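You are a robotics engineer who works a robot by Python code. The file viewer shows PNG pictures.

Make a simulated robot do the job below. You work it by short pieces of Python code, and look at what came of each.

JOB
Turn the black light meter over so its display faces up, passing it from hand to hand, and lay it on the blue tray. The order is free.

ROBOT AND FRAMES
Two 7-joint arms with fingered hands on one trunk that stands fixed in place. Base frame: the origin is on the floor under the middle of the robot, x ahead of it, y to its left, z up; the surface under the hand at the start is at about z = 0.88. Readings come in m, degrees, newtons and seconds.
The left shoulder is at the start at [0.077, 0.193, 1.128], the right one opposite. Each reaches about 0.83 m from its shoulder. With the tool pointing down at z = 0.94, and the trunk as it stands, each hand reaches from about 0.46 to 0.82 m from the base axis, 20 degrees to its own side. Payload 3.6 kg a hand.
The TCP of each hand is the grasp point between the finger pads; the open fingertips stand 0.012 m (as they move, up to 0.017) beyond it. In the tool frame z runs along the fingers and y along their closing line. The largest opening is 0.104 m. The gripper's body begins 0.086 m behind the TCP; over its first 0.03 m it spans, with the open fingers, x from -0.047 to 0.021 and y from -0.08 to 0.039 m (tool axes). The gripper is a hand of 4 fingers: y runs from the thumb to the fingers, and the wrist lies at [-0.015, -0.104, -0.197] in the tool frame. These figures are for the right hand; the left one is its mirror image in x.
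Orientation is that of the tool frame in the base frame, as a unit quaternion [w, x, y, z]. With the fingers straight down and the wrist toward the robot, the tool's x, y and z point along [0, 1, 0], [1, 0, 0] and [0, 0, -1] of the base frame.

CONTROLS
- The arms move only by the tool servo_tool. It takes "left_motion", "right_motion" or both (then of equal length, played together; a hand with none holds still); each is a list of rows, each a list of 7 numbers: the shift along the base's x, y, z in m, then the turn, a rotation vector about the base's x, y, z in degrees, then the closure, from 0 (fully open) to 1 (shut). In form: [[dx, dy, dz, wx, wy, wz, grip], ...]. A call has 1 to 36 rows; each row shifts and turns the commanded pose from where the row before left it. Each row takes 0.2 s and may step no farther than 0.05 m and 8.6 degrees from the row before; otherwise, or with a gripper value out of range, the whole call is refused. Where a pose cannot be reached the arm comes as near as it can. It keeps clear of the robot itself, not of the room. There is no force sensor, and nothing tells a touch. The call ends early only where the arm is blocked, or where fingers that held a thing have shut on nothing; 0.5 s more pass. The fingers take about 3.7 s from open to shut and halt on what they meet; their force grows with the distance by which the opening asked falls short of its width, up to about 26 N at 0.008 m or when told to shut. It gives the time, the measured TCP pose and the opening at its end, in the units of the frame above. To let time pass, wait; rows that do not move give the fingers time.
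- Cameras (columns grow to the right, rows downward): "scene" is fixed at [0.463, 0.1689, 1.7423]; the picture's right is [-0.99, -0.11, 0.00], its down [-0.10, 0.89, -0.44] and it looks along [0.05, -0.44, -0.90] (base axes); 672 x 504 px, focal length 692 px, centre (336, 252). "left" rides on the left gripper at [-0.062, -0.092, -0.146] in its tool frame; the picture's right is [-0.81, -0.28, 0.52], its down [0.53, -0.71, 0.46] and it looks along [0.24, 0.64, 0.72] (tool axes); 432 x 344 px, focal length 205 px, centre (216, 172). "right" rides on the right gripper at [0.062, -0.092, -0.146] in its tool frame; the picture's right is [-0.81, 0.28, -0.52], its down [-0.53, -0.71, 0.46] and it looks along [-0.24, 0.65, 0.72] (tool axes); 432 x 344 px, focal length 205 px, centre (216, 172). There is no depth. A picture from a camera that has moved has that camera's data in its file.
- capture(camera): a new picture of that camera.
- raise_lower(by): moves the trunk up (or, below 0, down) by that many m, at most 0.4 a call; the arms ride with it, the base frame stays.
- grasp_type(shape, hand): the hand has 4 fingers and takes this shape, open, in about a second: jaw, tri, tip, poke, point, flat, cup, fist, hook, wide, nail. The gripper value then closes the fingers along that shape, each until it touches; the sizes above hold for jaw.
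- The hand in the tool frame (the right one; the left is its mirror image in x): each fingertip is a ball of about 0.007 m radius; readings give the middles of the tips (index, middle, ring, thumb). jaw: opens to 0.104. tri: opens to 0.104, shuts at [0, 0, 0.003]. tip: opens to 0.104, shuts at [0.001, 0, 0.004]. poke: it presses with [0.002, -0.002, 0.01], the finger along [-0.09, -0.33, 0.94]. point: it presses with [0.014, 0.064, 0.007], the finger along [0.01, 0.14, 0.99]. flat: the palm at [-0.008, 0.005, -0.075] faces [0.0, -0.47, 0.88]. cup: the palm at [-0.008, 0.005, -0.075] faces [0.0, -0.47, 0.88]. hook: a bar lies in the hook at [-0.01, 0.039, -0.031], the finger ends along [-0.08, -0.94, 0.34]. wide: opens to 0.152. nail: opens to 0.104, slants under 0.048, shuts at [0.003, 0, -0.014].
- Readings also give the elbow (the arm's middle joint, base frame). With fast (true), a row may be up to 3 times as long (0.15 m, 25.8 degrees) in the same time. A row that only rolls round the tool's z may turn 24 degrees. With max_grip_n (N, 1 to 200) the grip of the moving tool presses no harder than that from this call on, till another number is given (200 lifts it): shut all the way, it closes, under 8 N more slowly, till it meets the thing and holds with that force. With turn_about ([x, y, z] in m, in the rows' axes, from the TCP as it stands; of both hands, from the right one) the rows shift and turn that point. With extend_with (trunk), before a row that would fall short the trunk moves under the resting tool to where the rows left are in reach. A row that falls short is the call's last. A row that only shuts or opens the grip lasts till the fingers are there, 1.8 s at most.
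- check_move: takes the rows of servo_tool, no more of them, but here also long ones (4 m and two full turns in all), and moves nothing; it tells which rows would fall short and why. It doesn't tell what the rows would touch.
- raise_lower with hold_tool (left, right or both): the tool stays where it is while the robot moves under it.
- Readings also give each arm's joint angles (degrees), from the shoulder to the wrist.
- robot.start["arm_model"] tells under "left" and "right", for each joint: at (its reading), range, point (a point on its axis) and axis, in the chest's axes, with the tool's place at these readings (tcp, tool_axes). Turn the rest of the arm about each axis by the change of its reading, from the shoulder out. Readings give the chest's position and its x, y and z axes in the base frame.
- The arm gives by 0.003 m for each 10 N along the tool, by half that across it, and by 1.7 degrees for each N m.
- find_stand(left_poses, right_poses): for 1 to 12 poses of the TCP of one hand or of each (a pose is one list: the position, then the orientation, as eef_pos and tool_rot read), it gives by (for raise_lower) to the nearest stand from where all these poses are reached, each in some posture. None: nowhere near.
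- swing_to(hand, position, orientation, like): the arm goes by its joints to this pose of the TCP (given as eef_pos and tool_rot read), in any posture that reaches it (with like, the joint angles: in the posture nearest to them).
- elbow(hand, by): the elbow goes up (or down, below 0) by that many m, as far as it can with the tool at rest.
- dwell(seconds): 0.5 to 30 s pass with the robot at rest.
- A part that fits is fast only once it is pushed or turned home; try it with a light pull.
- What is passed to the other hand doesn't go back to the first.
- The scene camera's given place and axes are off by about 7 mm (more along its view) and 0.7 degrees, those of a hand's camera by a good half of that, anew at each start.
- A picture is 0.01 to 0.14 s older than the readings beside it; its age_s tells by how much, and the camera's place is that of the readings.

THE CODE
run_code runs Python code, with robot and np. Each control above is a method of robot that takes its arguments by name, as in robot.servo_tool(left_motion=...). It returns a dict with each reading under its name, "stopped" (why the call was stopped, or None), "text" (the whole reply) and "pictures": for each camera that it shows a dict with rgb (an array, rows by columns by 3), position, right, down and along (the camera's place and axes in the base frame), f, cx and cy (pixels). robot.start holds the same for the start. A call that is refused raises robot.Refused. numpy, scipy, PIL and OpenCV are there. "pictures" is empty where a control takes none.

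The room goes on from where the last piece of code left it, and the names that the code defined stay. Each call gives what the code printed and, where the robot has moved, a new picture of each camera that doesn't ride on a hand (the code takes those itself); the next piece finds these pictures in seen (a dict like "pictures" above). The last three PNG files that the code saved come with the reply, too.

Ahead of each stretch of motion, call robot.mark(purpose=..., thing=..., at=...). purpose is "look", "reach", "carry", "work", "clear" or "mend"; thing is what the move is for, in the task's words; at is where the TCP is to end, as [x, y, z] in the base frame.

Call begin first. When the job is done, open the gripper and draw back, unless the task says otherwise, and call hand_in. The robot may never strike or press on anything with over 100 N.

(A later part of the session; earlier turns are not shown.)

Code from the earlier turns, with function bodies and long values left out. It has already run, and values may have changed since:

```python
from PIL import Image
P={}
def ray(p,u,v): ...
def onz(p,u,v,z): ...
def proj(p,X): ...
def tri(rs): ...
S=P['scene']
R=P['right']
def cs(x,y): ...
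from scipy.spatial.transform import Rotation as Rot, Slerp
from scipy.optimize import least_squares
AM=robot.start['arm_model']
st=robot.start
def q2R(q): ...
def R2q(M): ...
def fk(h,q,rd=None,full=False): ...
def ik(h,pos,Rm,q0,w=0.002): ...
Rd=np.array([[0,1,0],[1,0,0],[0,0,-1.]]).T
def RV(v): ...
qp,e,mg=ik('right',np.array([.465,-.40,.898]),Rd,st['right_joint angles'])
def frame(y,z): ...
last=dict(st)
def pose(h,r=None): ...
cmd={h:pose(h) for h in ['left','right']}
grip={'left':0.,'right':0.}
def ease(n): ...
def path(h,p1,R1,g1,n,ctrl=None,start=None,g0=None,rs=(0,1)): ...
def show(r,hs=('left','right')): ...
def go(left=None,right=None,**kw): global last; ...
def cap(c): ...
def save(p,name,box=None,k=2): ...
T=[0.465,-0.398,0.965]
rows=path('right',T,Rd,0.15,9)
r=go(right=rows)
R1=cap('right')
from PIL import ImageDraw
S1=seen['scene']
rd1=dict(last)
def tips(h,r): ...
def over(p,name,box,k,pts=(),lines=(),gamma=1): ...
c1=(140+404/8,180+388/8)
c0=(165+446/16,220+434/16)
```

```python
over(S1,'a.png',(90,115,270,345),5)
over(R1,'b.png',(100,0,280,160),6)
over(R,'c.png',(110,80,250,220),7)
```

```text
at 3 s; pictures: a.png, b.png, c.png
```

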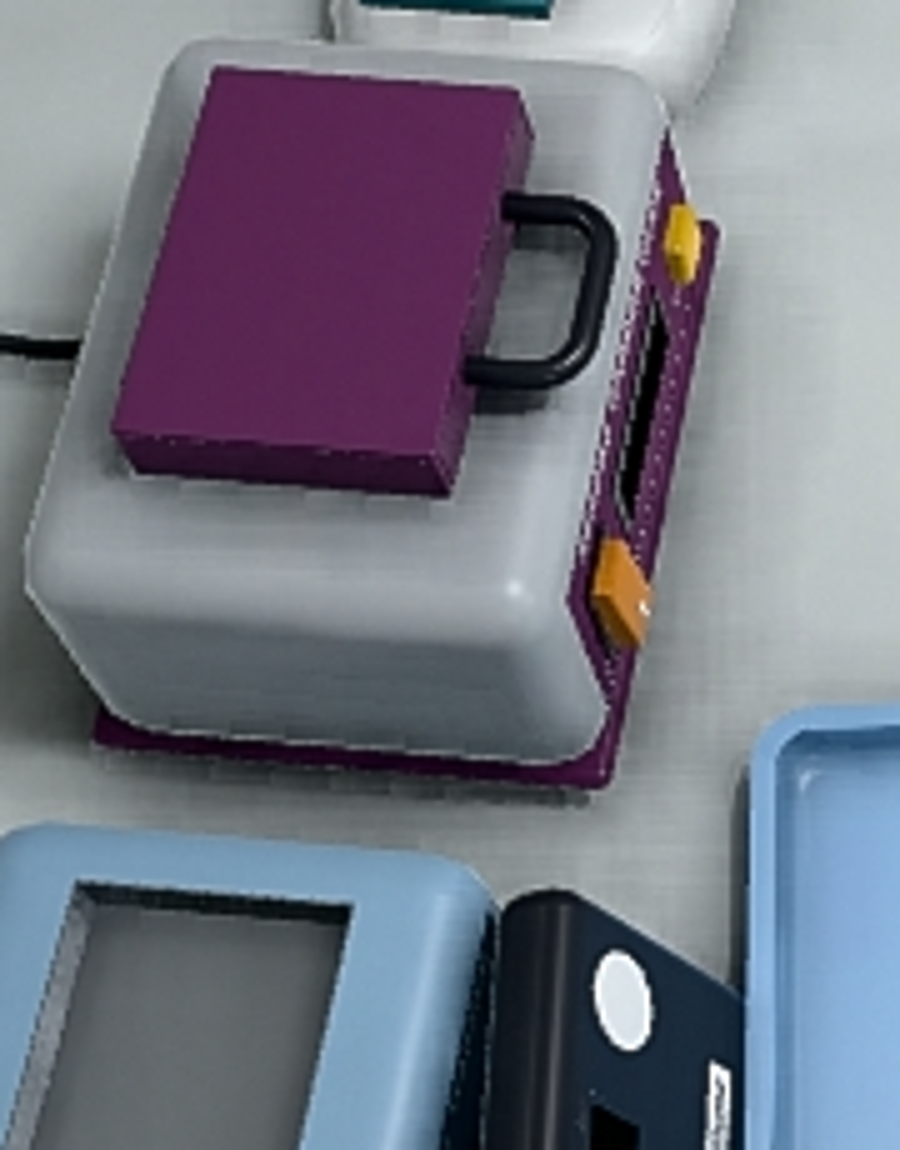

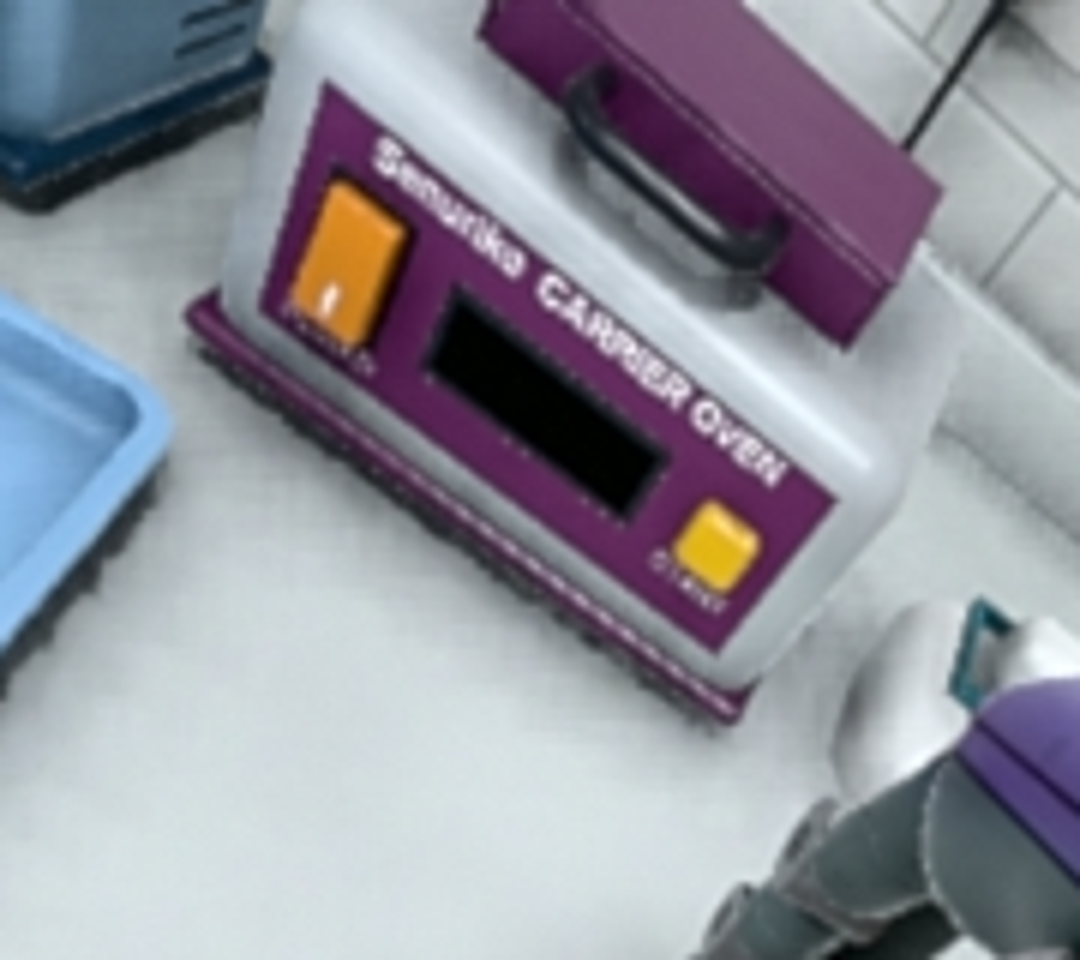

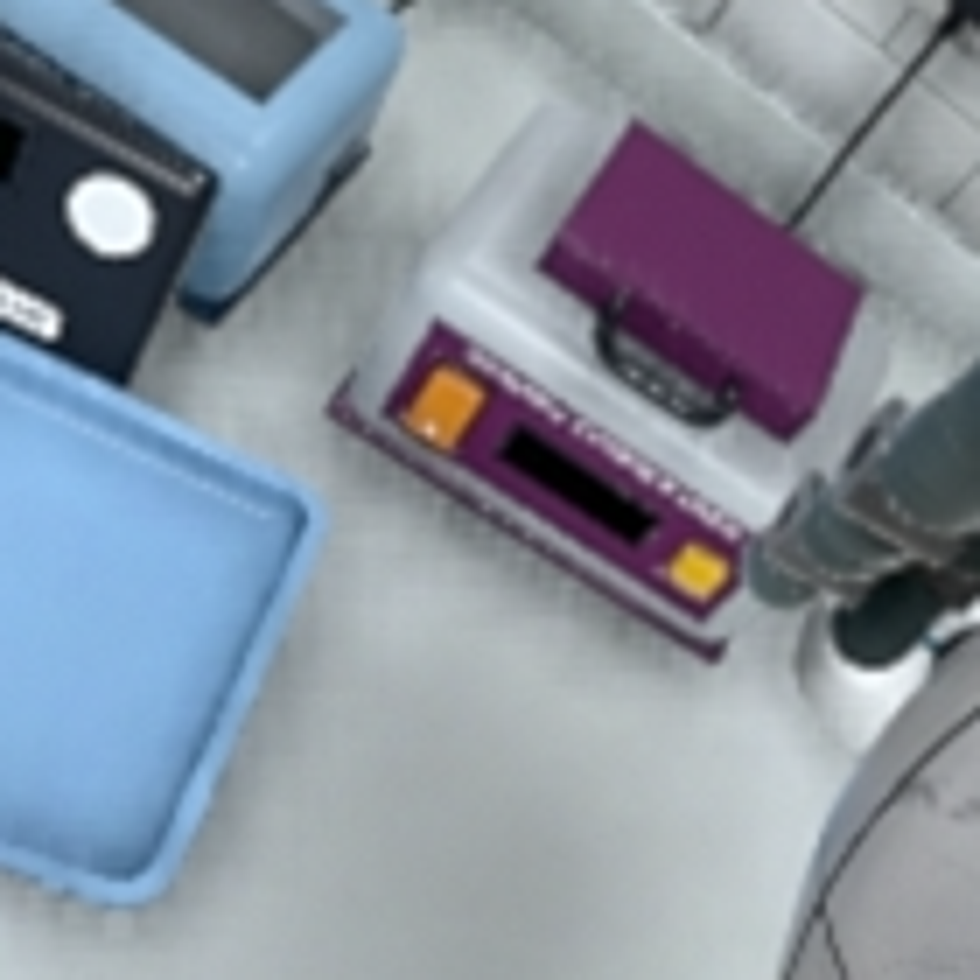

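```python
def z_(o,k): return lambda x,y:np.array([o[0]+x/k,o[1]+y/k])
sA=z_((90,115),5); r1A=z_((100,0),6); r0A=z_((110,80),7); r0B=z_((60,0),5); sB=z_((320,85),9); r1B=z_((155,130),6); sC=z_((340,125),12); r1C=z_((140,180),8); r0C=z_((165,220),16); s2=z_((0,0),2)
PIC={'S':(S,'scene'),'R0':(R,'right'),'R1':(R1,'right'),'L0':(P['left'],'left')}
feat={
 'start':{'S':sA(690,245),'R1':r1A(712,550),'R0':r0A(696,574)},
 'sw':{'S':sA(645,608),'R1':r1A(330,300),'R0':r0A(431,429)},
 'base1':{'S':sA(609,784),'R1':r1A(187,320),'R0':r0A(329,409)},
 'base2':{'S':sA(718,228),'R1':r1A(738,720),'R0':r0A(718,660)},
 'lid1':{'S':sA(451,496),'R1':r1A(479,37),'R0':r0A(538,266)},
 'lid2':{'S':sA(534,135),'R1':r1A(847,350),'R0':r0A(788,443)},
 'lid3':{'S':sA(214,67),'R1':r1A(943,190),'R0':r0A(864,290)},
 'lid4':{'S':sA(113,432),'R0':r0A(636,119)},
 'pan1':{'S':sA(568,598),'R1':r1A(326,79),'R0':r0A(436,320)},
 'disc':{'S':sA(623,1000),'R0':r0A(110,214),'L0':s2(816,272)},
 'win1':{'S':sA(354,906),'R0':r0A(263,102),'L0':s2(768,211)},
 'win2':{'S':sA(77,882),'R0':r0A(348,20),'L0':s2(715,178)},
 'win3':{'S':s2(285,750),'R0':r0B(247,342),'L0':s2(666,273)},
 'win4':{'S':s2(169,740),'R0':r0B(329,289),'L0':s2(626,234)},
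 'circ':{'S':sC(446,412),'R1':r1C(404,388),'R0':r0C(446,434)},
 'label':{'S':sC(439,507),'R1':r1C(322,344),'R0':r0C(360,390)},
}
t1=tips('right',rd1); t0=tips('right',st)
known=[('R1',t1[0],r1B(378,211),1.0),('R1',t1[1],r1B(461,263),1.0),('R1',t1[3],r1B(203,858),2.5),('S',t1[0],sB(218,500),.8),('S',t1[3],sB(915,500),1.2),
       ('R0',t0[0],r0A(786,568),1.0),('R0',t0[1],r0A(873,627),1.0),('S',t0[0],s2(775,180),1.),('S',t0[3],s2(1010,186),1.5)]
def corr(p,x):
    M=np.c_[p['right'],p['down'],p['along']]; U,_,V=np.linalg.svd(M); M=U@V
    M2=M@RV(x[3:6]); q=dict(p); q['position']=np.array(p['position'])+M@x[:3]; q['right'],q['down'],q['along']=M2.T; return q
ci={'scene':0,'right':6,'left':12}
sig=np.r_[[.006,.006,.01,.6,.6,.6],[.0035,.0035,.005,.4,.4,.4]*2]
def bundle():
    global CX,FP
    names=list(feat)
    X0=np.concatenate([tri([ray(PIC[k][0],*u) for k,u in feat[n].items()])[0] for n in names])
    def res(x):
        cp={k:corr(p,x[ci[c]:ci[c]+6]) for k,(p,c) in PIC.items()}
        out=[x[:18]/sig]
        for i,n in enumerate(names):
            for k,u in feat[n].items(): out.append((proj(cp[k],x[18+3*i:21+3*i])-u)/(0.3 if n in('circ','label','disc') else 0.6))
        for k,X,u,s in known: out.append((proj(cp[k],X)-u)/s)
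        return np.concatenate(out)
    s=least_squares(res,np.r_[np.zeros(18),X0],x_scale=np.r_[sig,np.ones(len(X0))*.005])
    C=np.sqrt(np.diag(np.linalg.inv(s.jac.T@s.jac)))
    CX=s.x[:18]; FP={n:s.x[18+3*i:21+3*i] for i,n in enumerate(names)}
    print(CX.reshape(3,6),'rms',np.sqrt(np.mean(s.fun**2)))
    for i,n in enumerate(names): print(n,FP[n],C[18+3*i:21+3*i])
    print(s.fun[-2*len(known):].round(1))
bundle()
def cc(p,c): return corr(p,CX[ci[c]:ci[c]+6])
Sc=cc(S,'scene');R1c=cc(R1,'right')
zt=FP['label'][2]
for n,(x,y) in dict(tl=(303,278),tr=(617,302),br=(597,553),bl=(275,530)).items(): print(n,onz(Sc,*sC(x,y),zt))
for u in [(162,466),(317,552),(85,635)]: print(onz(R1c,*r1B(*u),zt))
print('bottom corner',tri([ray(Sc,*sC(590,622)),ray(R1c,*r1B(62,653))]))
```

```text
[[-0.0009  0.001   0.0104  0.3892 -0.231   0.8174]
 [ 0.0021  0.0022  0.0025 -0.4477  0.0534 -0.1383]
 [ 0.0015  0.0007  0.0032 -0.1589  0.0707 -0.0472]] rms 0.41059000241753485
start [ 0.6737 -0.3544  0.9344] [0.0015 0.0012 0.0016]
sw [ 0.6683 -0.2451  0.9269] [0.0015 0.0012 0.0016]
base1 [ 0.678  -0.2099  0.8905] [0.0017 0.0012 0.0018]
base2 [ 0.6779 -0.3888  0.8928] [0.0017 0.0013 0.0019]
lid1 [ 0.7089 -0.2447  0.9808] [0.0016 0.0013 0.0015]
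lid2 [ 0.7085 -0.3542  0.9817] [0.0016 0.0013 0.0015]
lid3 [ 0.7895 -0.3543  1.0007] [0.0018 0.0016 0.0016]
lid4 [ 0.7898 -0.2447  0.999 ] [0.0023 0.0018 0.0026]
pan1 [ 0.6782 -0.2265  0.9646] [0.0015 0.0012 0.0015]
disc [ 0.6489 -0.1268  0.949 ] [0.0016 0.0012 0.002 ]
win1 [ 0.7148 -0.1387  0.9648] [0.002  0.0015 0.0025]
win2 [ 0.7834 -0.1391  0.963 ] [0.0024 0.0016 0.0026]
win3 [ 0.7156 -0.0412  0.9627] [0.0022 0.0016 0.0026]
win4 [ 0.7835 -0.041   0.9628] [0.0026 0.0017 0.0027]
circ [ 0.4696 -0.4075  0.8959] [0.001 0.001 0.002]
label [ 0.4695 -0.3938  0.8958] [0.0009 0.0009 0.0019]
[ 0.5  0.2 -0.3  0.6  0.5 -1.   0.9 -0.2 -0.6  0.1  0.2 -0.3 -0.2  0.1
  0.2  0.5 -0.5 -0. ]
tl [ 0.4884 -0.4255  0.8958]
tr [ 0.4501 -0.4255  0.8958]
br [ 0.4502 -0.389   0.8958]
bl [ 0.4888 -0.3887  0.8958]
[ 0.4871 -0.3882  0.8958]
[ 0.4877 -0.4251  0.8958]
[ 0.451  -0.3885  0.8958]
bottom corner (array([ 0.4506, -0.3888,  0.8818]), [np.float64(0.0005794788003152154), np.float64(0.0005794788003153429)])
at 3 s; pictures: none, as the robot has not moved
```

```python
G=np.array([0.4698,-0.407,0.8965])
robot.mark(purpose='reach',thing='black light meter',at=list(map(float,G)))
r=go(right=path('right',G,Rd,0.48,6,ctrl=[[0.4698,-0.407,0.94]]),max_grip_n=10)
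def boxlines(c,M,hs=(0.019,0.0185,0.0073)):
    import itertools
    V=list(itertools.product([-1,1],repeat=3)); L=[]
    for a in V:
        for b in V:
            if a<b and sum(x!=y for x,y in zip(a,b))==1: L.append((c+M@(np.array(a)*hs),c+M@(np.array(b)*hs)))
    return L
OC=np.array([0.4693,-0.407,0.8885])
R2=cap('right');S2=cap('scene');rd2=dict(last)
over(cc(R2,'right'),'a.png',(155,150,275,310),6,tips('right',last),boxlines(OC,np.eye(3)),gamma=0.7)
over(cc(S2,'scene'),'b.png',(320,100,440,205),9,tips('right',last),boxlines(OC,np.eye(3)))
print(tips('right',last))
```

```text
t 4.8 stopped None
left [0.5633, 0.146, 1.1966] [0.0, 0.707, 0.707, 0.0] open 0.1037 [[-0.0063, 0.0582, 0.0024], [0.0114, 0.058, 0.0035], [0.0279, 0.0595, -0.0003], [-0.0005, -0.0589, 0.0021]] [127.3, 29.1, -45.5, 89.8, 60.4, -115.1, 43.4] [0.3568, 0.3286, 1.1793]
right [0.4696, -0.4073, 0.8976] [0.0, 0.707, 0.707, -0.001] open 0.0572 [[0.0091, 0.0363, 0.0041], [-0.0091, 0.0338, 0.004], [-0.0257, -0.0072, -0.0551], [0.0006, -0.0372, 0.0034]] [28.0, 63.0, 16.8, 115.8, 59.5, -77.0, 16.0] [0.0983, -0.4744, 0.991]
[array([ 0.5059, -0.3982,  0.8934]), array([ 0.5034, -0.4164,  0.8936]), array([ 0.4625, -0.4329,  0.9527]), array([ 0.4324, -0.4067,  0.8943])]
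at 5 s; pictures: scene, a.png, b.png
```

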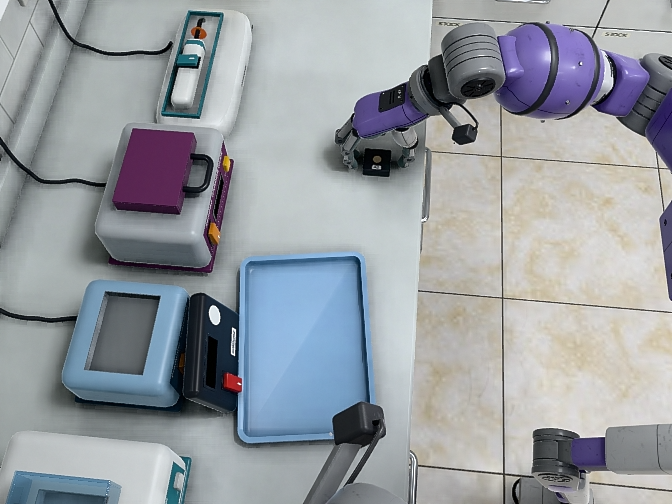

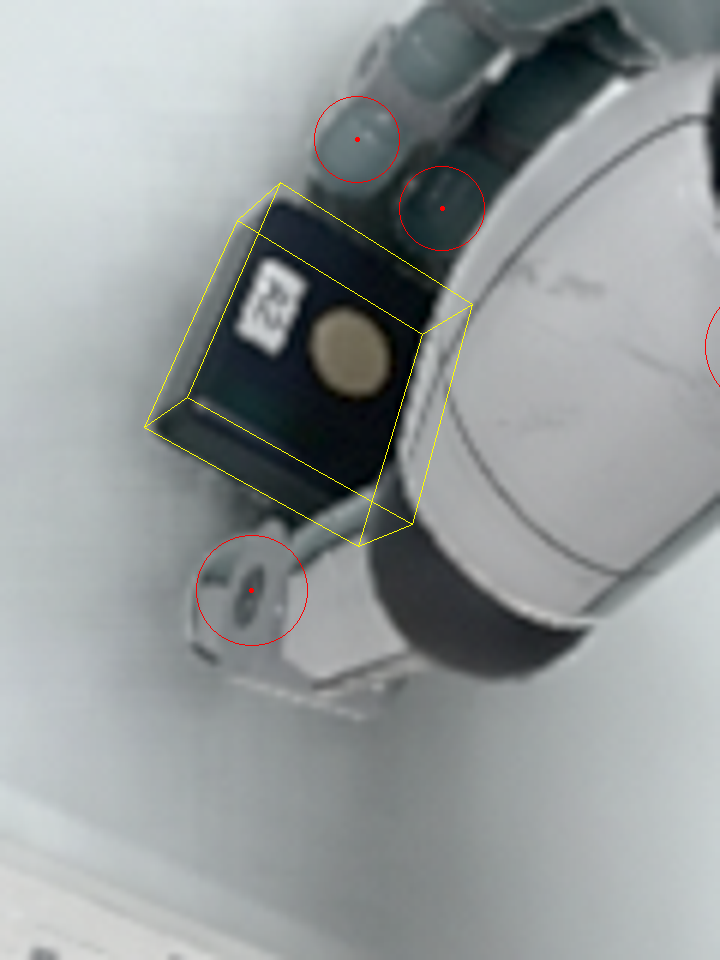

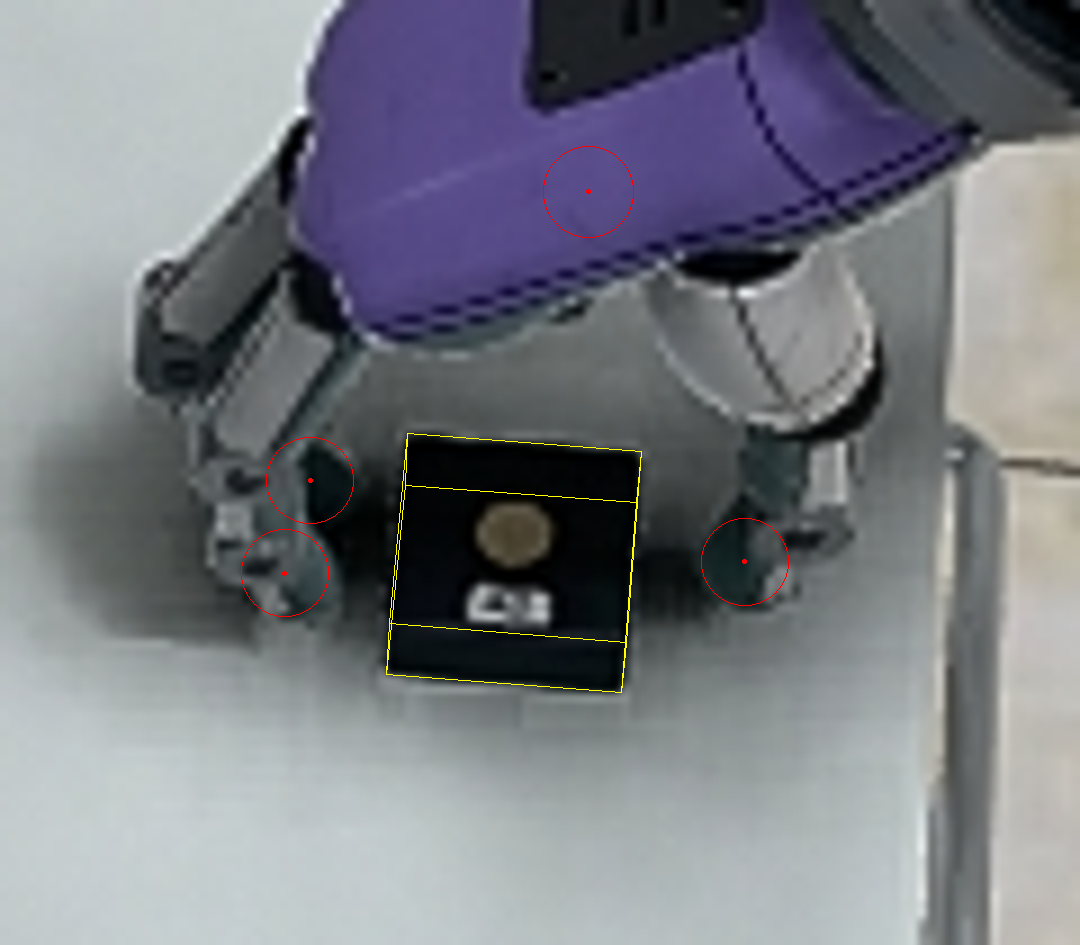

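```python
PIC['R2']=(R2,'right'); r2=z_((155,150),6); t2=tips('right',rd2)
feat['circ']['R2']=r2(350,352); feat['label']['R2']=r2(271,307)
bundle()
import cv2
def blob(p,u,rad):
    a=cv2.resize(p['rgb'],None,fx=8,fy=8,interpolation=cv2.INTER_CUBIC).astype(float).mean(2)
    x,y=(np.array(u)*8).astype(int); r_=int(rad*8); s=a[y-r_:y+r_,x-r_:x+r_]
    th=(s[r_-8:r_+8,r_-8:r_+8].mean()+np.percentile(s,15))/2
    n,l=cv2.connectedComponents((s>th).astype(np.uint8)); m=(l==l[r_,r_]).astype(np.uint8)
    c=cv2.findContours(m,cv2.RETR_EXTERNAL,cv2.CHAIN_APPROX_NONE)[0][0][:,0]
    return (c+0.5+[x-r_,y-r_])/8
for k,rad in [('S',6),('R1',8),('R2',10)]:
    c=blob(PIC[k][0],feat['circ'][k],rad); pc=cc(*PIC[k])
    W=np.array([onz(pc,*u,FP['circ'][2])[:2] for u in c]); print(k,W.mean(0),2*np.linalg.norm(W-W.mean(0),axis=1).mean())
OC=FP['circ']-[0,0,.0075]
over(cc(R2,'right'),'a.png',(170,150,250,270),8,tips('right',last),boxlines(OC,np.eye(3)),gamma=0.5)
over(cc(R2,'right'),'b.png',(170,150,250,270),8,gamma=0.5)
```

```text
[[ 0.0001  0.0013  0.012   0.4235 -0.261   0.6766]
 [ 0.0021  0.0019  0.0022 -0.5414  0.0493 -0.316 ]
 [ 0.002   0.0011  0.0033 -0.2477  0.1169 -0.0687]] rms 0.4659084095629428
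start [ 0.6733 -0.3542  0.9342] [0.0015 0.0012 0.0017]
sw [ 0.6675 -0.2451  0.9267] [0.0015 0.0011 0.0016]
base1 [ 0.6772 -0.21    0.8902] [0.0016 0.0012 0.0018]
base2 [ 0.6775 -0.3887  0.8925] [0.0016 0.0013 0.0019]
lid1 [ 0.7082 -0.2445  0.9804] [0.0015 0.0013 0.0015]
lid2 [ 0.708  -0.3539  0.9815] [0.0015 0.0013 0.0015]
lid3 [ 0.789  -0.3538  1.0003] [0.0018 0.0015 0.0016]
lid4 [ 0.7892 -0.2445  0.9983] [0.0023 0.0018 0.0026]
pan1 [ 0.6774 -0.2264  0.9643] [0.0015 0.0012 0.0015]
disc [ 0.6481 -0.127   0.9484] [0.0016 0.0011 0.002 ]
win1 [ 0.7139 -0.1388  0.9641] [0.002  0.0014 0.0025]
win2 [ 0.7824 -0.1391  0.9622] [0.0024 0.0016 0.0026]
win3 [ 0.7145 -0.0414  0.962 ] [0.0022 0.0015 0.0025]
win4 [ 0.7824 -0.0411  0.9619] [0.0025 0.0017 0.0027]
circ [ 0.4697 -0.4084  0.895 ] [0.0009 0.0008 0.0016]
label [ 0.4695 -0.3947  0.8948] [0.0009 0.0008 0.0015]
[ 0.5  0.2 -0.3  0.6  0.4 -1.   0.8 -0.2 -0.5  0.3  0.2 -0.2 -0.2  0.2
  0.1  0.3 -0.4  0.1]
S [ 0.4695 -0.4083] 0.012650634063099929
R1 [ 0.4699 -0.4081] 0.012953290709242785
R2 [ 0.4695 -0.4086] 0.012598489561263962
at 5 s; pictures: a.png, b.png
```

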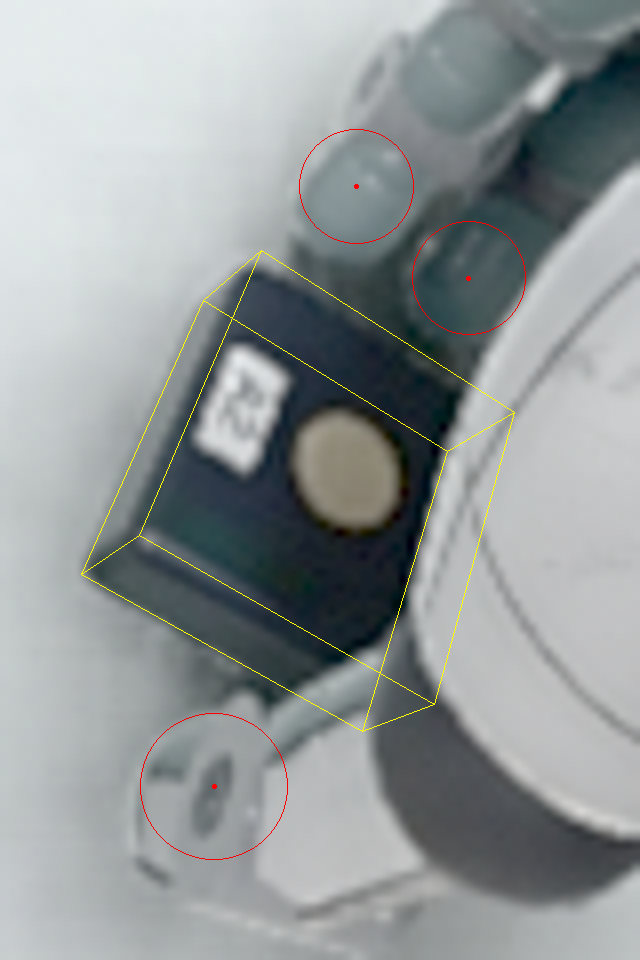

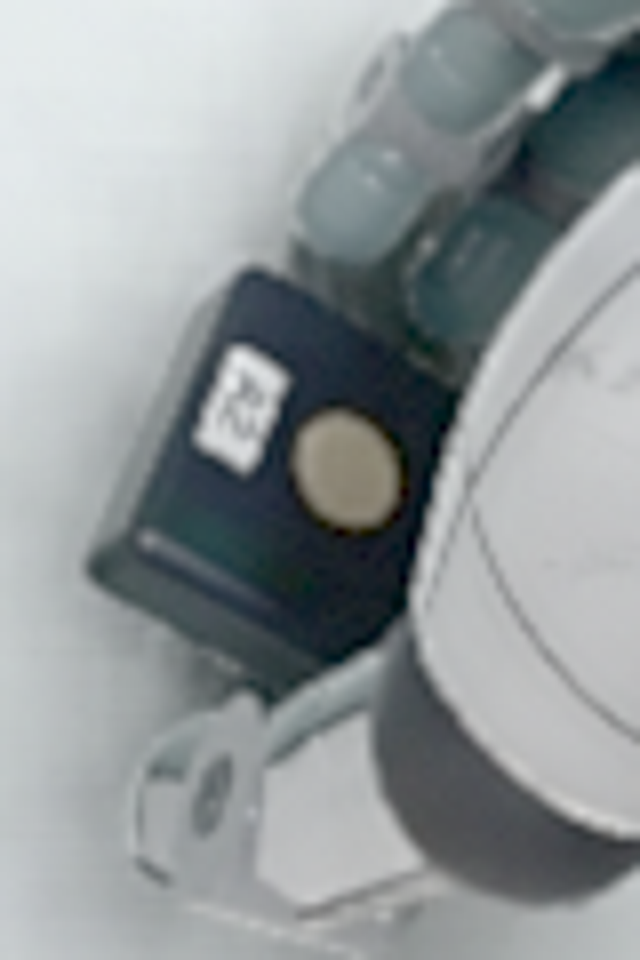

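```python
robot.mark(purpose='reach',thing='black light meter',at=[0.470,-0.408,0.893])
r=go(right=[[0.0003,-0.0008,-0.004,0,0,0,0.52],[0,0,0,0,0,0,0.56],[0,0,0,0,0,0,1.0]],max_grip_n=10)
R3=cap('right');S3=cap('scene');rd3=dict(last)
over(cc(R3,'right'),'a.png',(170,150,250,270),8,tips('right',last),boxlines(OC,np.eye(3)),gamma=0.6)
over(cc(S3,'scene'),'b.png',(320,100,440,205),9,tips('right',last),boxlines(OC,np.eye(3)))
print(tips('right',last)); print(r['text'])
```

```text
t 6.7 stopped None
left [0.5632, 0.146, 1.1966] [0.0, 0.707, 0.707, 0.0] open 0.1037 [[-0.0063, 0.0582, 0.0024], [0.0114, 0.058, 0.0035], [0.0279, 0.0595, -0.0003], [-0.0005, -0.0589, 0.0021]] [127.3, 29.1, -45.5, 89.8, 60.4, -115.1, 43.4] [0.3568, 0.3286, 1.1793]
right [0.4695, -0.4075, 0.8938] [0.0, 0.707, 0.707, 0.0] open 0.0341 [[0.0077, 0.0233, 0.0042], [-0.0093, 0.0243, 0.0039], [-0.0248, -0.0071, -0.06], [0.0001, -0.0262, 0.0032]] [27.6, 62.7, 16.9, 115.5, 59.2, -76.6, 15.6] [0.0965, -0.4759, 0.9907]
[array([ 0.4928, -0.3998,  0.8896]), array([ 0.4938, -0.4168,  0.8899]), array([ 0.4624, -0.4323,  0.9538]), array([ 0.4433, -0.4074,  0.8906])]
time_s: 6.7
left_eef_pos: [0.5632, 0.146, 1.1966]
left_tool_rot: [0.0, 0.707, 0.707, 0.0]
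left_opening: 0.1037
left_shape: jaw
left_fingertips: [[-0.0063, 0.0582, 0.0024], [0.0114, 0.058, 0.0035], [0.0279, 0.0595, -0.0003], [-0.0005, -0.0589, 0.0021]]
left_joint angles: [127.3, 29.1, -45.5, 89.8, 60.4, -115.1, 43.4]
left_elbow: [0.3568, 0.3286, 1.1793]
right_eef_pos: [0.4695, -0.4075, 0.8938]
right_tool_rot: [0.0, 0.707, 0.707, 0.0]
right_opening: 0.0341
right_shape: tri
right_fingertips: [[0.0077, 0.0233, 0.0042], [-0.0093, 0.0243, 0.0039], [-0.0248, -0.0071, -0.06], [0.0001, -0.0262, 0.0032]]
right_joint angles: [27.6, 62.7, 16.9, 115.5, 59.2, -76.6, 15.6]
right_elbow: [0.0965, -0.4759, 0.9907]
right joints allow a turn about the tool's z of: [70.0, -180.0]
trunk travel left (down, up): [-0.361, 0.175]
chest position: [0.0605, -0.0009, 1.139]
chest axes: [[0.8576, 0.0, -0.5144], [0.0, 1.0, 0.0], [0.5144, 0.0, 0.8576]]
at 7 s; pictures: scene, a.png, b.png
```

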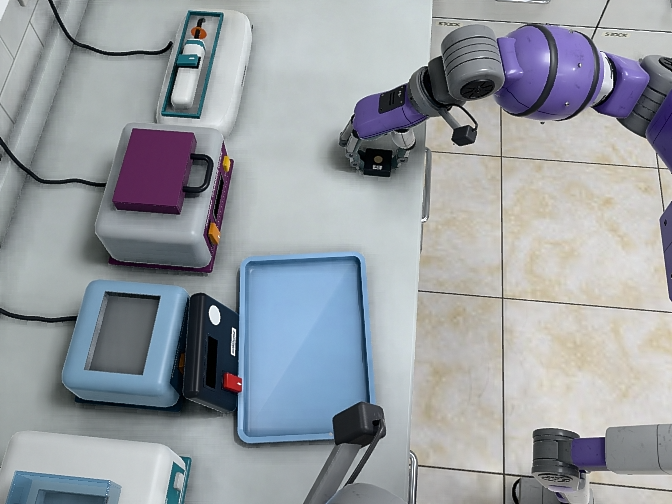

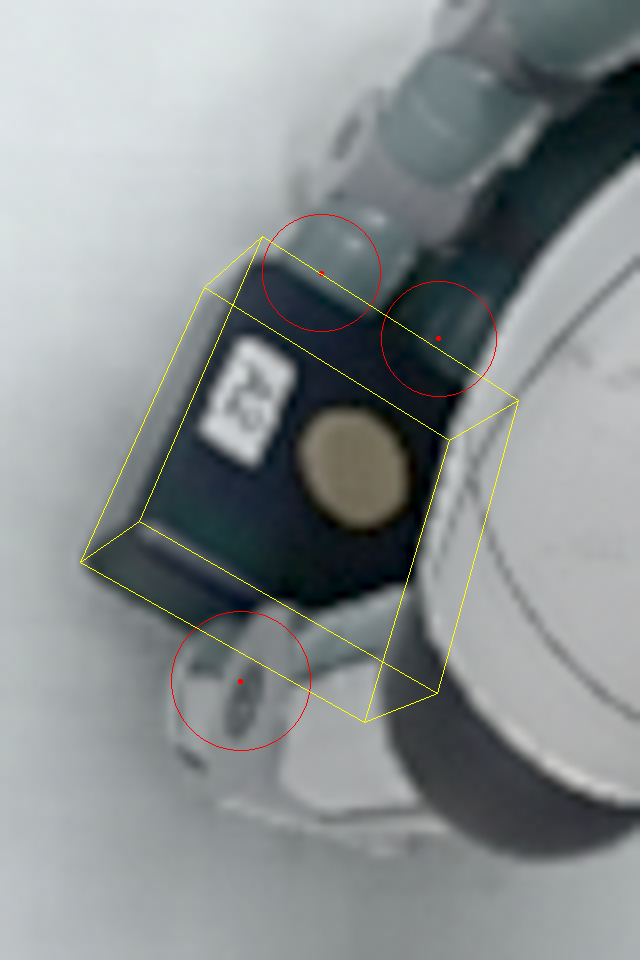

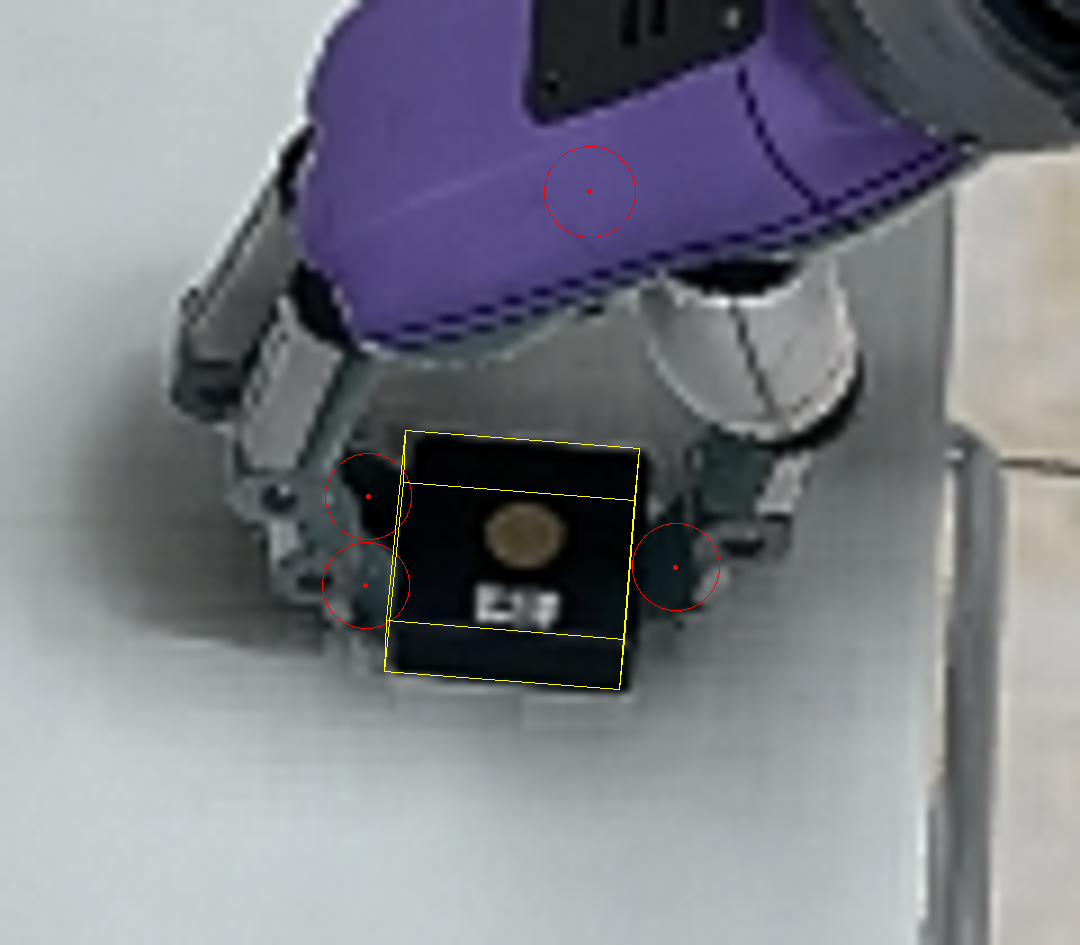

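```python
for H in [np.array([0.51,-0.11,1.03]),np.array([0.52,-0.08,1.03])]:
  for a in [0,15,30]:
    ar=np.radians(a); al=np.radians(a-90)
    RH=frame([np.cos(ar),0,np.sin(ar)],[0,1,0]); LH=frame([np.cos(al),0,np.sin(al)],[0,-1,0])
    rr=path('right',H,RH,1.0,20,ctrl=[[0.47,-0.408,1.02],[0.48,-0.33,1.04]],rs=(0.08,1))
    ll=path('left',H+[0,0.075,0],LH,0.2,20,ctrl=[[0.53,0.11,1.05]])
    print(H,a,robot.check_move(left_motion=ll,right_motion=rr)['text'])
    print(ik('left',H+[0,0.01,0],LH,st['left_joint angles']),ik('right',H,RH,last['right_joint angles']))
```

```text
[ 0.51 -0.11  1.03] 0 every row is in reach
left fingertips at the last pose, as now bent (base frame): [[0.516, -0.038, 0.972], [0.499, -0.039, 0.971], [0.482, -0.035, 0.97], [0.51, -0.037, 1.089]]
right fingertips at the last pose, as now bent (base frame): [[0.533, -0.106, 1.039], [0.533, -0.106, 1.022], [0.502, -0.17, 1.006], [0.483, -0.107, 1.031]]
(array([ 97.3335,  28.6585, -56.7407, 100.6213,  96.151 , -66.0688,
       151.9945]), np.float64(0.0004584637598337827), np.float64(20.005451121240327)) (array([ 42.3764,  31.399 ,   1.2538, 116.6457,  91.8114, -49.1737,
        47.9269]), np.float64(3.68653411657543e-05), np.float64(27.35428538355815))
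[ 0.51 -0.11  1.03] 15 every row is in reach
left fingertips at the last pose, as now bent (base frame): [[0.531, -0.038, 0.976], [0.515, -0.039, 0.971], [0.499, -0.035, 0.965], [0.495, -0.037, 1.087]]
right fingertips at the last pose, as now bent (base frame): [[0.53, -0.106, 1.045], [0.534, -0.106, 1.029], [0.509, -0.17, 1.005], [0.484, -0.107, 1.024]]
(array([ 90.0313,  27.534 , -49.994 , 107.4253,  81.1012, -66.2434,
       147.5372]), np.float64(0.00018177832473819096), np.float64(24.462771500345468)) (array([ 41.5024,  23.361 ,   4.9986, 112.8763,  99.1692, -50.7096,
        24.0757]), np.float64(2.1993120233896198e-05), np.float64(31.123734683515636))
[ 0.51 -0.11  1.03] 30 every row is in reach
left fingertips at the last pose, as now bent (base frame): [[0.545, -0.038, 0.983], [0.53, -0.039, 0.974], [0.516, -0.035, 0.964], [0.481, -0.037, 1.082]]
right fingertips at the last pose, as now bent (base frame): [[0.526, -0.106, 1.05], [0.534, -0.106, 1.035], [0.515, -0.17, 1.006], [0.486, -0.107, 1.018]]
(array([ 78.6269,  21.7846, -39.1093, 113.1123,  65.0494, -70.67  ,
       137.7067]), np.float64(0.00014756730820991235), np.float64(30.887709039929376)) (array([ 42.6351,  16.9469,   7.8142, 107.5114, 108.0062, -55.0812,
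         0.8084]), np.float64(3.472109460224985e-05), np.float64(36.488591096543715))
[ 0.52 -0.08  1.03] 0 every row is in reach
left fingertips at the last pose, as now bent (base frame): [[0.526, -0.008, 0.972], [0.509, -0.009, 0.971], [0.492, -0.005, 0.97], [0.521, -0.007, 1.089]]
right fingertips at the last pose, as now bent (base frame): [[0.543, -0.076, 1.039], [0.543, -0.076, 1.022], [0.512, -0.14, 1.006], [0.493, -0.077, 1.031]]
(array([ 96.5691,  31.9678, -54.7908,  99.4711,  99.4347, -67.9446,
       147.6069]), np.float64(0.000497697319854275), np.float64(24.393066261453043)) (array([ 45.7548,  31.9216,  -5.995 , 116.417 ,  87.4218, -44.0054,
        51.585 ]), np.float64(3.6884187093167694e-05), np.float64(27.583019149730944))
[ 0.52 -0.08  1.03] 15 every row is in reach
left fingertips at the last pose, as now bent (base frame): [[0.541, -0.008, 0.976], [0.525, -0.009, 0.97], [0.509, -0.005, 0.965], [0.505, -0.007, 1.087]]
right fingertips at the last pose, as now bent (base frame): [[0.54, -0.076, 1.045], [0.544, -0.076, 1.029], [0.519, -0.14, 1.005], [0.494, -0.077, 1.024]]
(array([ 91.0923,  32.4873, -50.4424, 106.4373,  86.6895, -64.7517,
       143.068 ]), np.float64(0.00022669775266210846), np.float64(28.932029902811564)) (array([ 43.8252,  23.4834,  -1.3278, 112.6033,  96.0686, -45.5033,
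        25.6632]), np.float64(2.0673262884497323e-05), np.float64(31.396676445465246))
[ 0.52 -0.08  1.03] 30 every row is in reach
left fingertips at the last pose, as now bent (base frame): [[0.555, -0.008, 0.983], [0.541, -0.009, 0.974], [0.526, -0.005, 0.964], [0.491, -0.007, 1.081]]
right fingertips at the last pose, as now bent (base frame): [[0.536, -0.076, 1.05], [0.544, -0.076, 1.035], [0.525, -0.14, 1.006], [0.496, -0.077, 1.018]]
(array([ 80.0986,  27.9256, -39.616 , 112.2613,  71.286 , -67.3836,
       134.8359]), np.float64(0.00013333595554169365), np.float64(31.738746369552743)) (array([ 44.2808,  16.4483,   2.3412, 107.1533, 106.0806, -50.357 ,
         0.5241]), np.float64(3.540525635663185e-05), np.float64(36.84672736690386))
at 7 s; pictures: scene
```

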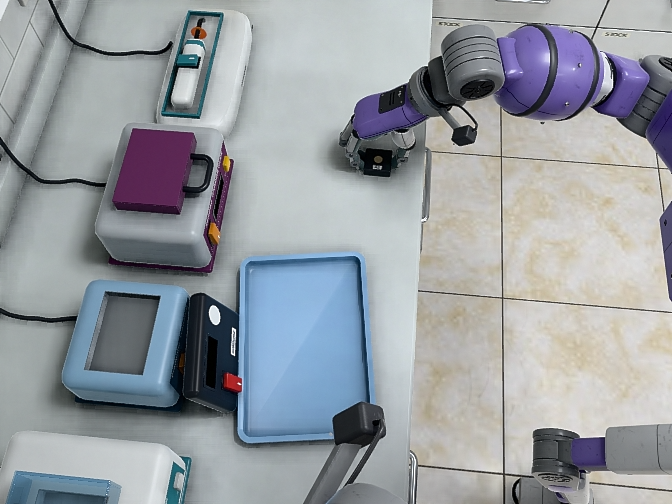

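```python
H=np.array([0.51,-0.10,1.04]); a=15
ar=np.radians(a); al=np.radians(a-90)
RH=frame([np.cos(ar),0,np.sin(ar)],[0,1,0]); LH=frame([np.cos(al),0,np.sin(al)],[0,-1,0])
rr=path('right',H,RH,1.0,19,ctrl=[[0.47,-0.408,1.02],[0.48,-0.33,1.05]],rs=(0.08,1))
ll=path('left',H+[0,0.07,0],LH,0.2,19,ctrl=[[0.53,0.11,1.05]])
print(np.abs(np.linalg.norm(np.array(ll)[:,3:6],axis=1)).max(),np.linalg.norm(np.array(rr)[:,3:6],axis=1).max())
ck=robot.check_move(left_motion=ll,right_motion=rr)['text']; print(ck)
assert ck.startswith('every row')
robot.mark(purpose='carry',thing='black light meter',at=list(map(float,H)))
r=robot.grasp_type(shape='tri',hand='left')
r=go(left=ll,right=rr)
R4=cap('right');S4=cap('scene');L4=cap('left');rd4=dict(last)
p3,M3=pose('right',rd3); OC3=np.array([0.4682,-0.408,0.8873]); o_r=M3.T@(OC3-p3); O_r=M3.T
p4,M4=pose('right'); OC4=p4+M4@o_r; OM4=M4@O_r; print(o_r,OC4)
alltips=tips('right',last)+tips('left',last)
over(cc(R4,'right'),'a.png',(130,150,260,280),7,alltips,boxlines(OC4,OM4),gamma=0.7)
u=proj(Sc,OC4).astype(int)
over(cc(S4,'scene'),'b.png',(u[0]-70,u[1]-60,u[0]+70,u[1]+90),7,alltips,boxlines(OC4,OM4))
over(cc(L4,'left'),'c.png',(170,140,320,300),6,alltips,boxlines(OC4,OM4))
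```

```text
8.057056784826077 7.129530629988602
every row is in reach
left fingertips at the last pose, as now bent (base frame): [[0.531, -0.033, 0.986], [0.515, -0.034, 0.98], [0.499, -0.03, 0.975], [0.495, -0.032, 1.097]]
right fingertips at the last pose, as now bent (base frame): [[0.53, -0.096, 1.055], [0.535, -0.096, 1.039], [0.509, -0.16, 1.015], [0.484, -0.097, 1.034]]
t 11.8 stopped None
left [0.51, -0.0293, 1.0417] [-0.092, -0.09, -0.701, 0.701] open 0.0821 [[-0.0087, 0.0488, 0.0036], [0.0089, 0.0486, 0.0041], [0.0244, -0.0073, -0.0555], [0.0005, -0.0494, 0.0031]] [91.1, 39.8, -49.1, 110.0, 92.6, -64.6, 141.1] [0.3068, 0.3739, 1.0185]
right [0.5095, -0.0999, 1.0415] [-0.43, 0.431, 0.56, 0.562] open 0.0336 [[0.009, 0.0234, 0.0047], [-0.0093, 0.0243, 0.0039], [-0.0253, -0.0037, -0.0648], [0.0001, -0.0262, 0.0032]] [42.6, 20.4, 5.8, 114.8, 94.4, -52.5, 27.9] [0.1683, -0.3046, 0.8512]
[-0.0005 -0.0013  0.0065] [ 0.5084 -0.0934  1.0407]
at 12 s; pictures: scene, a.png, b.png, c.png
```

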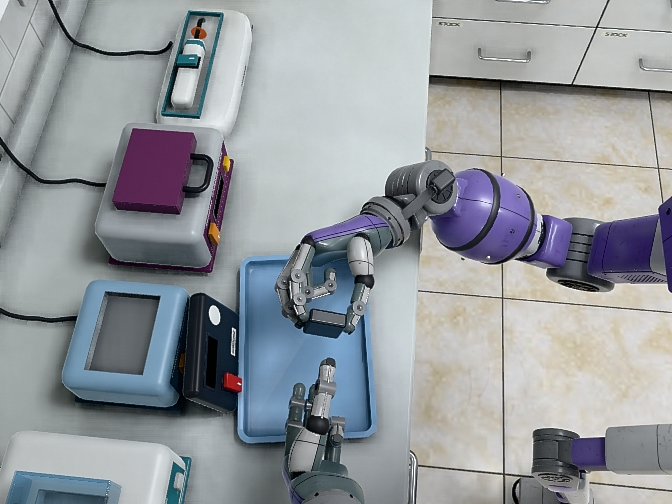

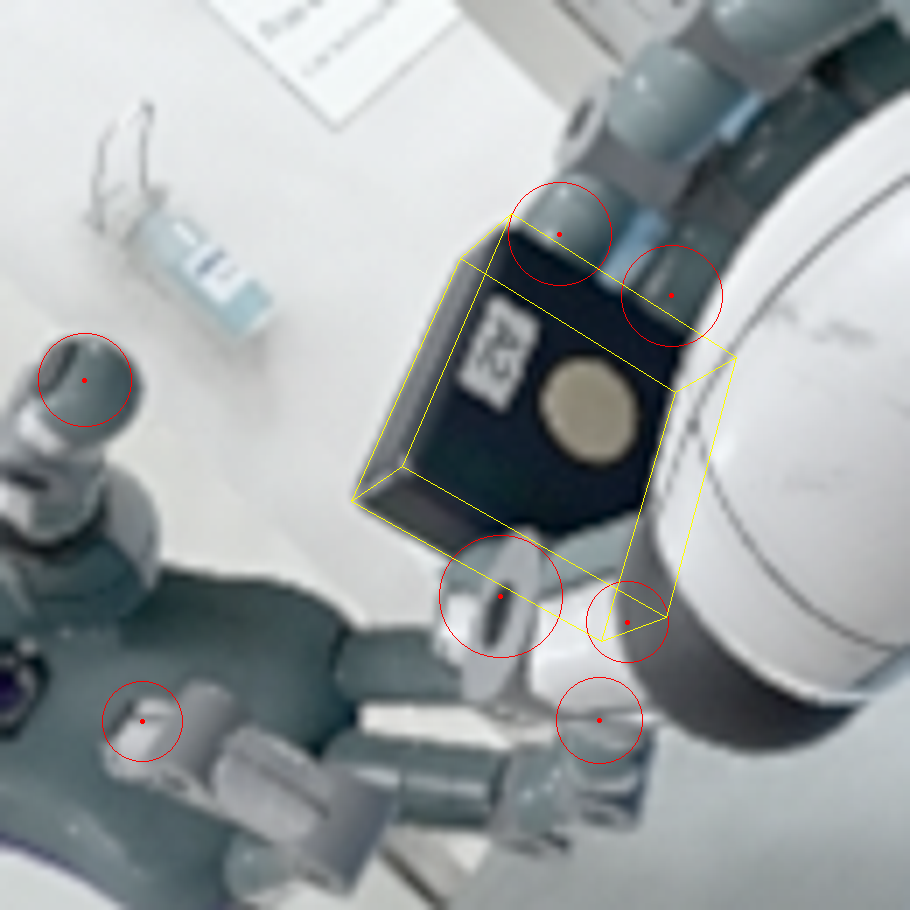

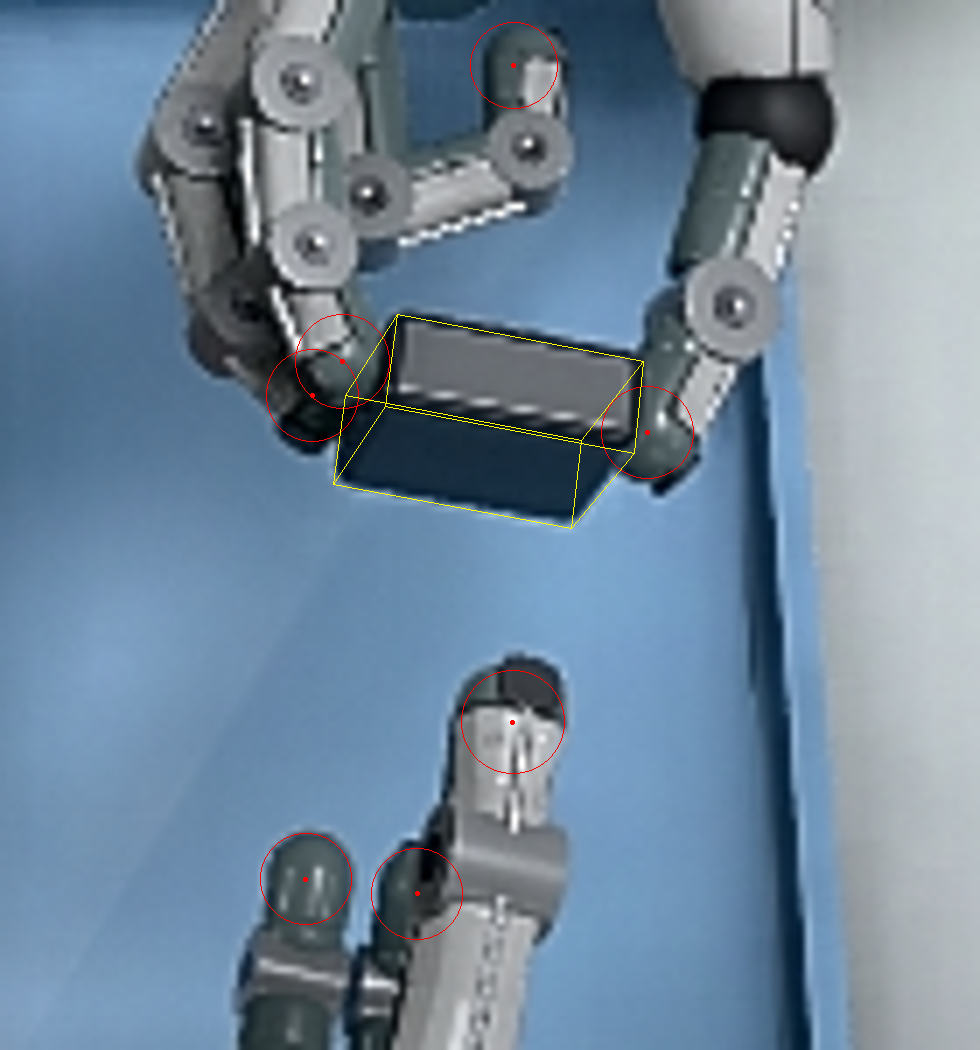

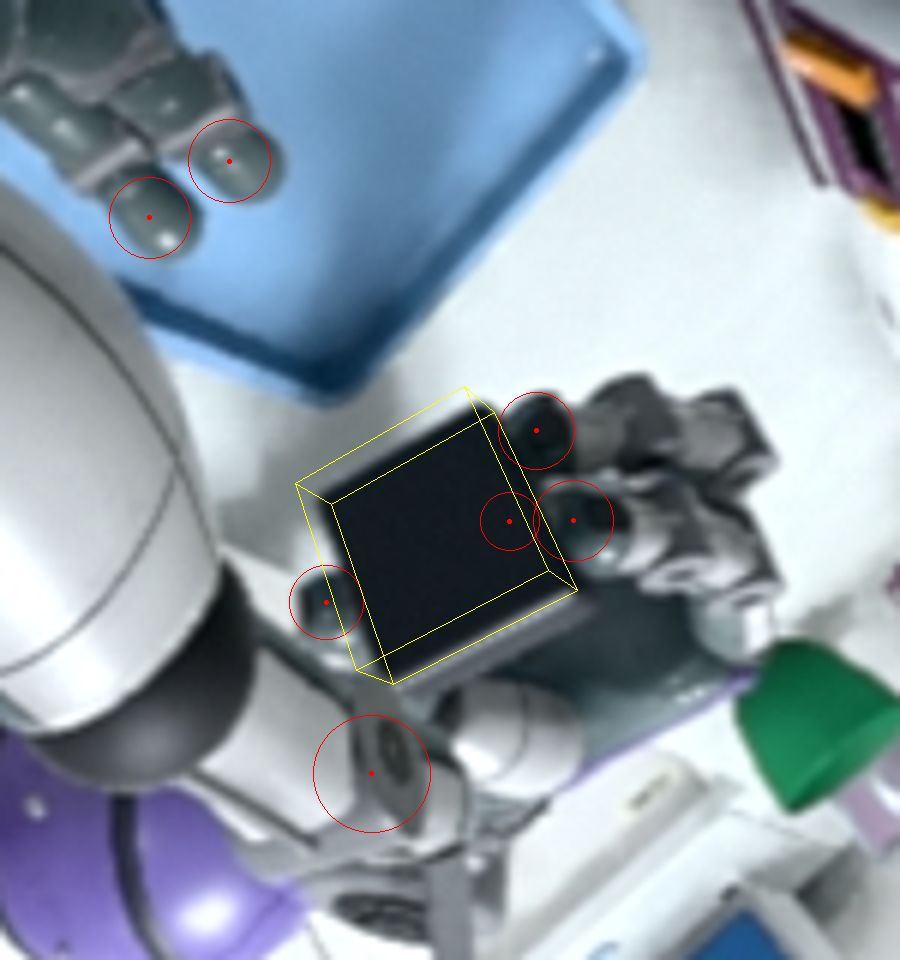

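```python
def avg(c,n=6):
    ps=[cap(c) for _ in range(n)]; p=dict(ps[0]); p['rgb']=np.mean([q['rgb'].astype(float) for q in ps],0); return p
La=avg('left');Sa=avg('scene')
def boost(p,name,box,k,g):
    a=np.clip(p['rgb']*g,0,255).astype(np.uint8); im=Image.fromarray(a).crop(box); im.resize((im.width*k,im.height*k),Image.BICUBIC).save(name)
boost(La,'a.png',(210,195,285,265),12,4)
boost(Sa,'b.png',(290,295,365,350),12,2.5)
save(L4,'c.png',None,3)
```

```text
at 12 s; pictures: a.png, b.png, c.png
```

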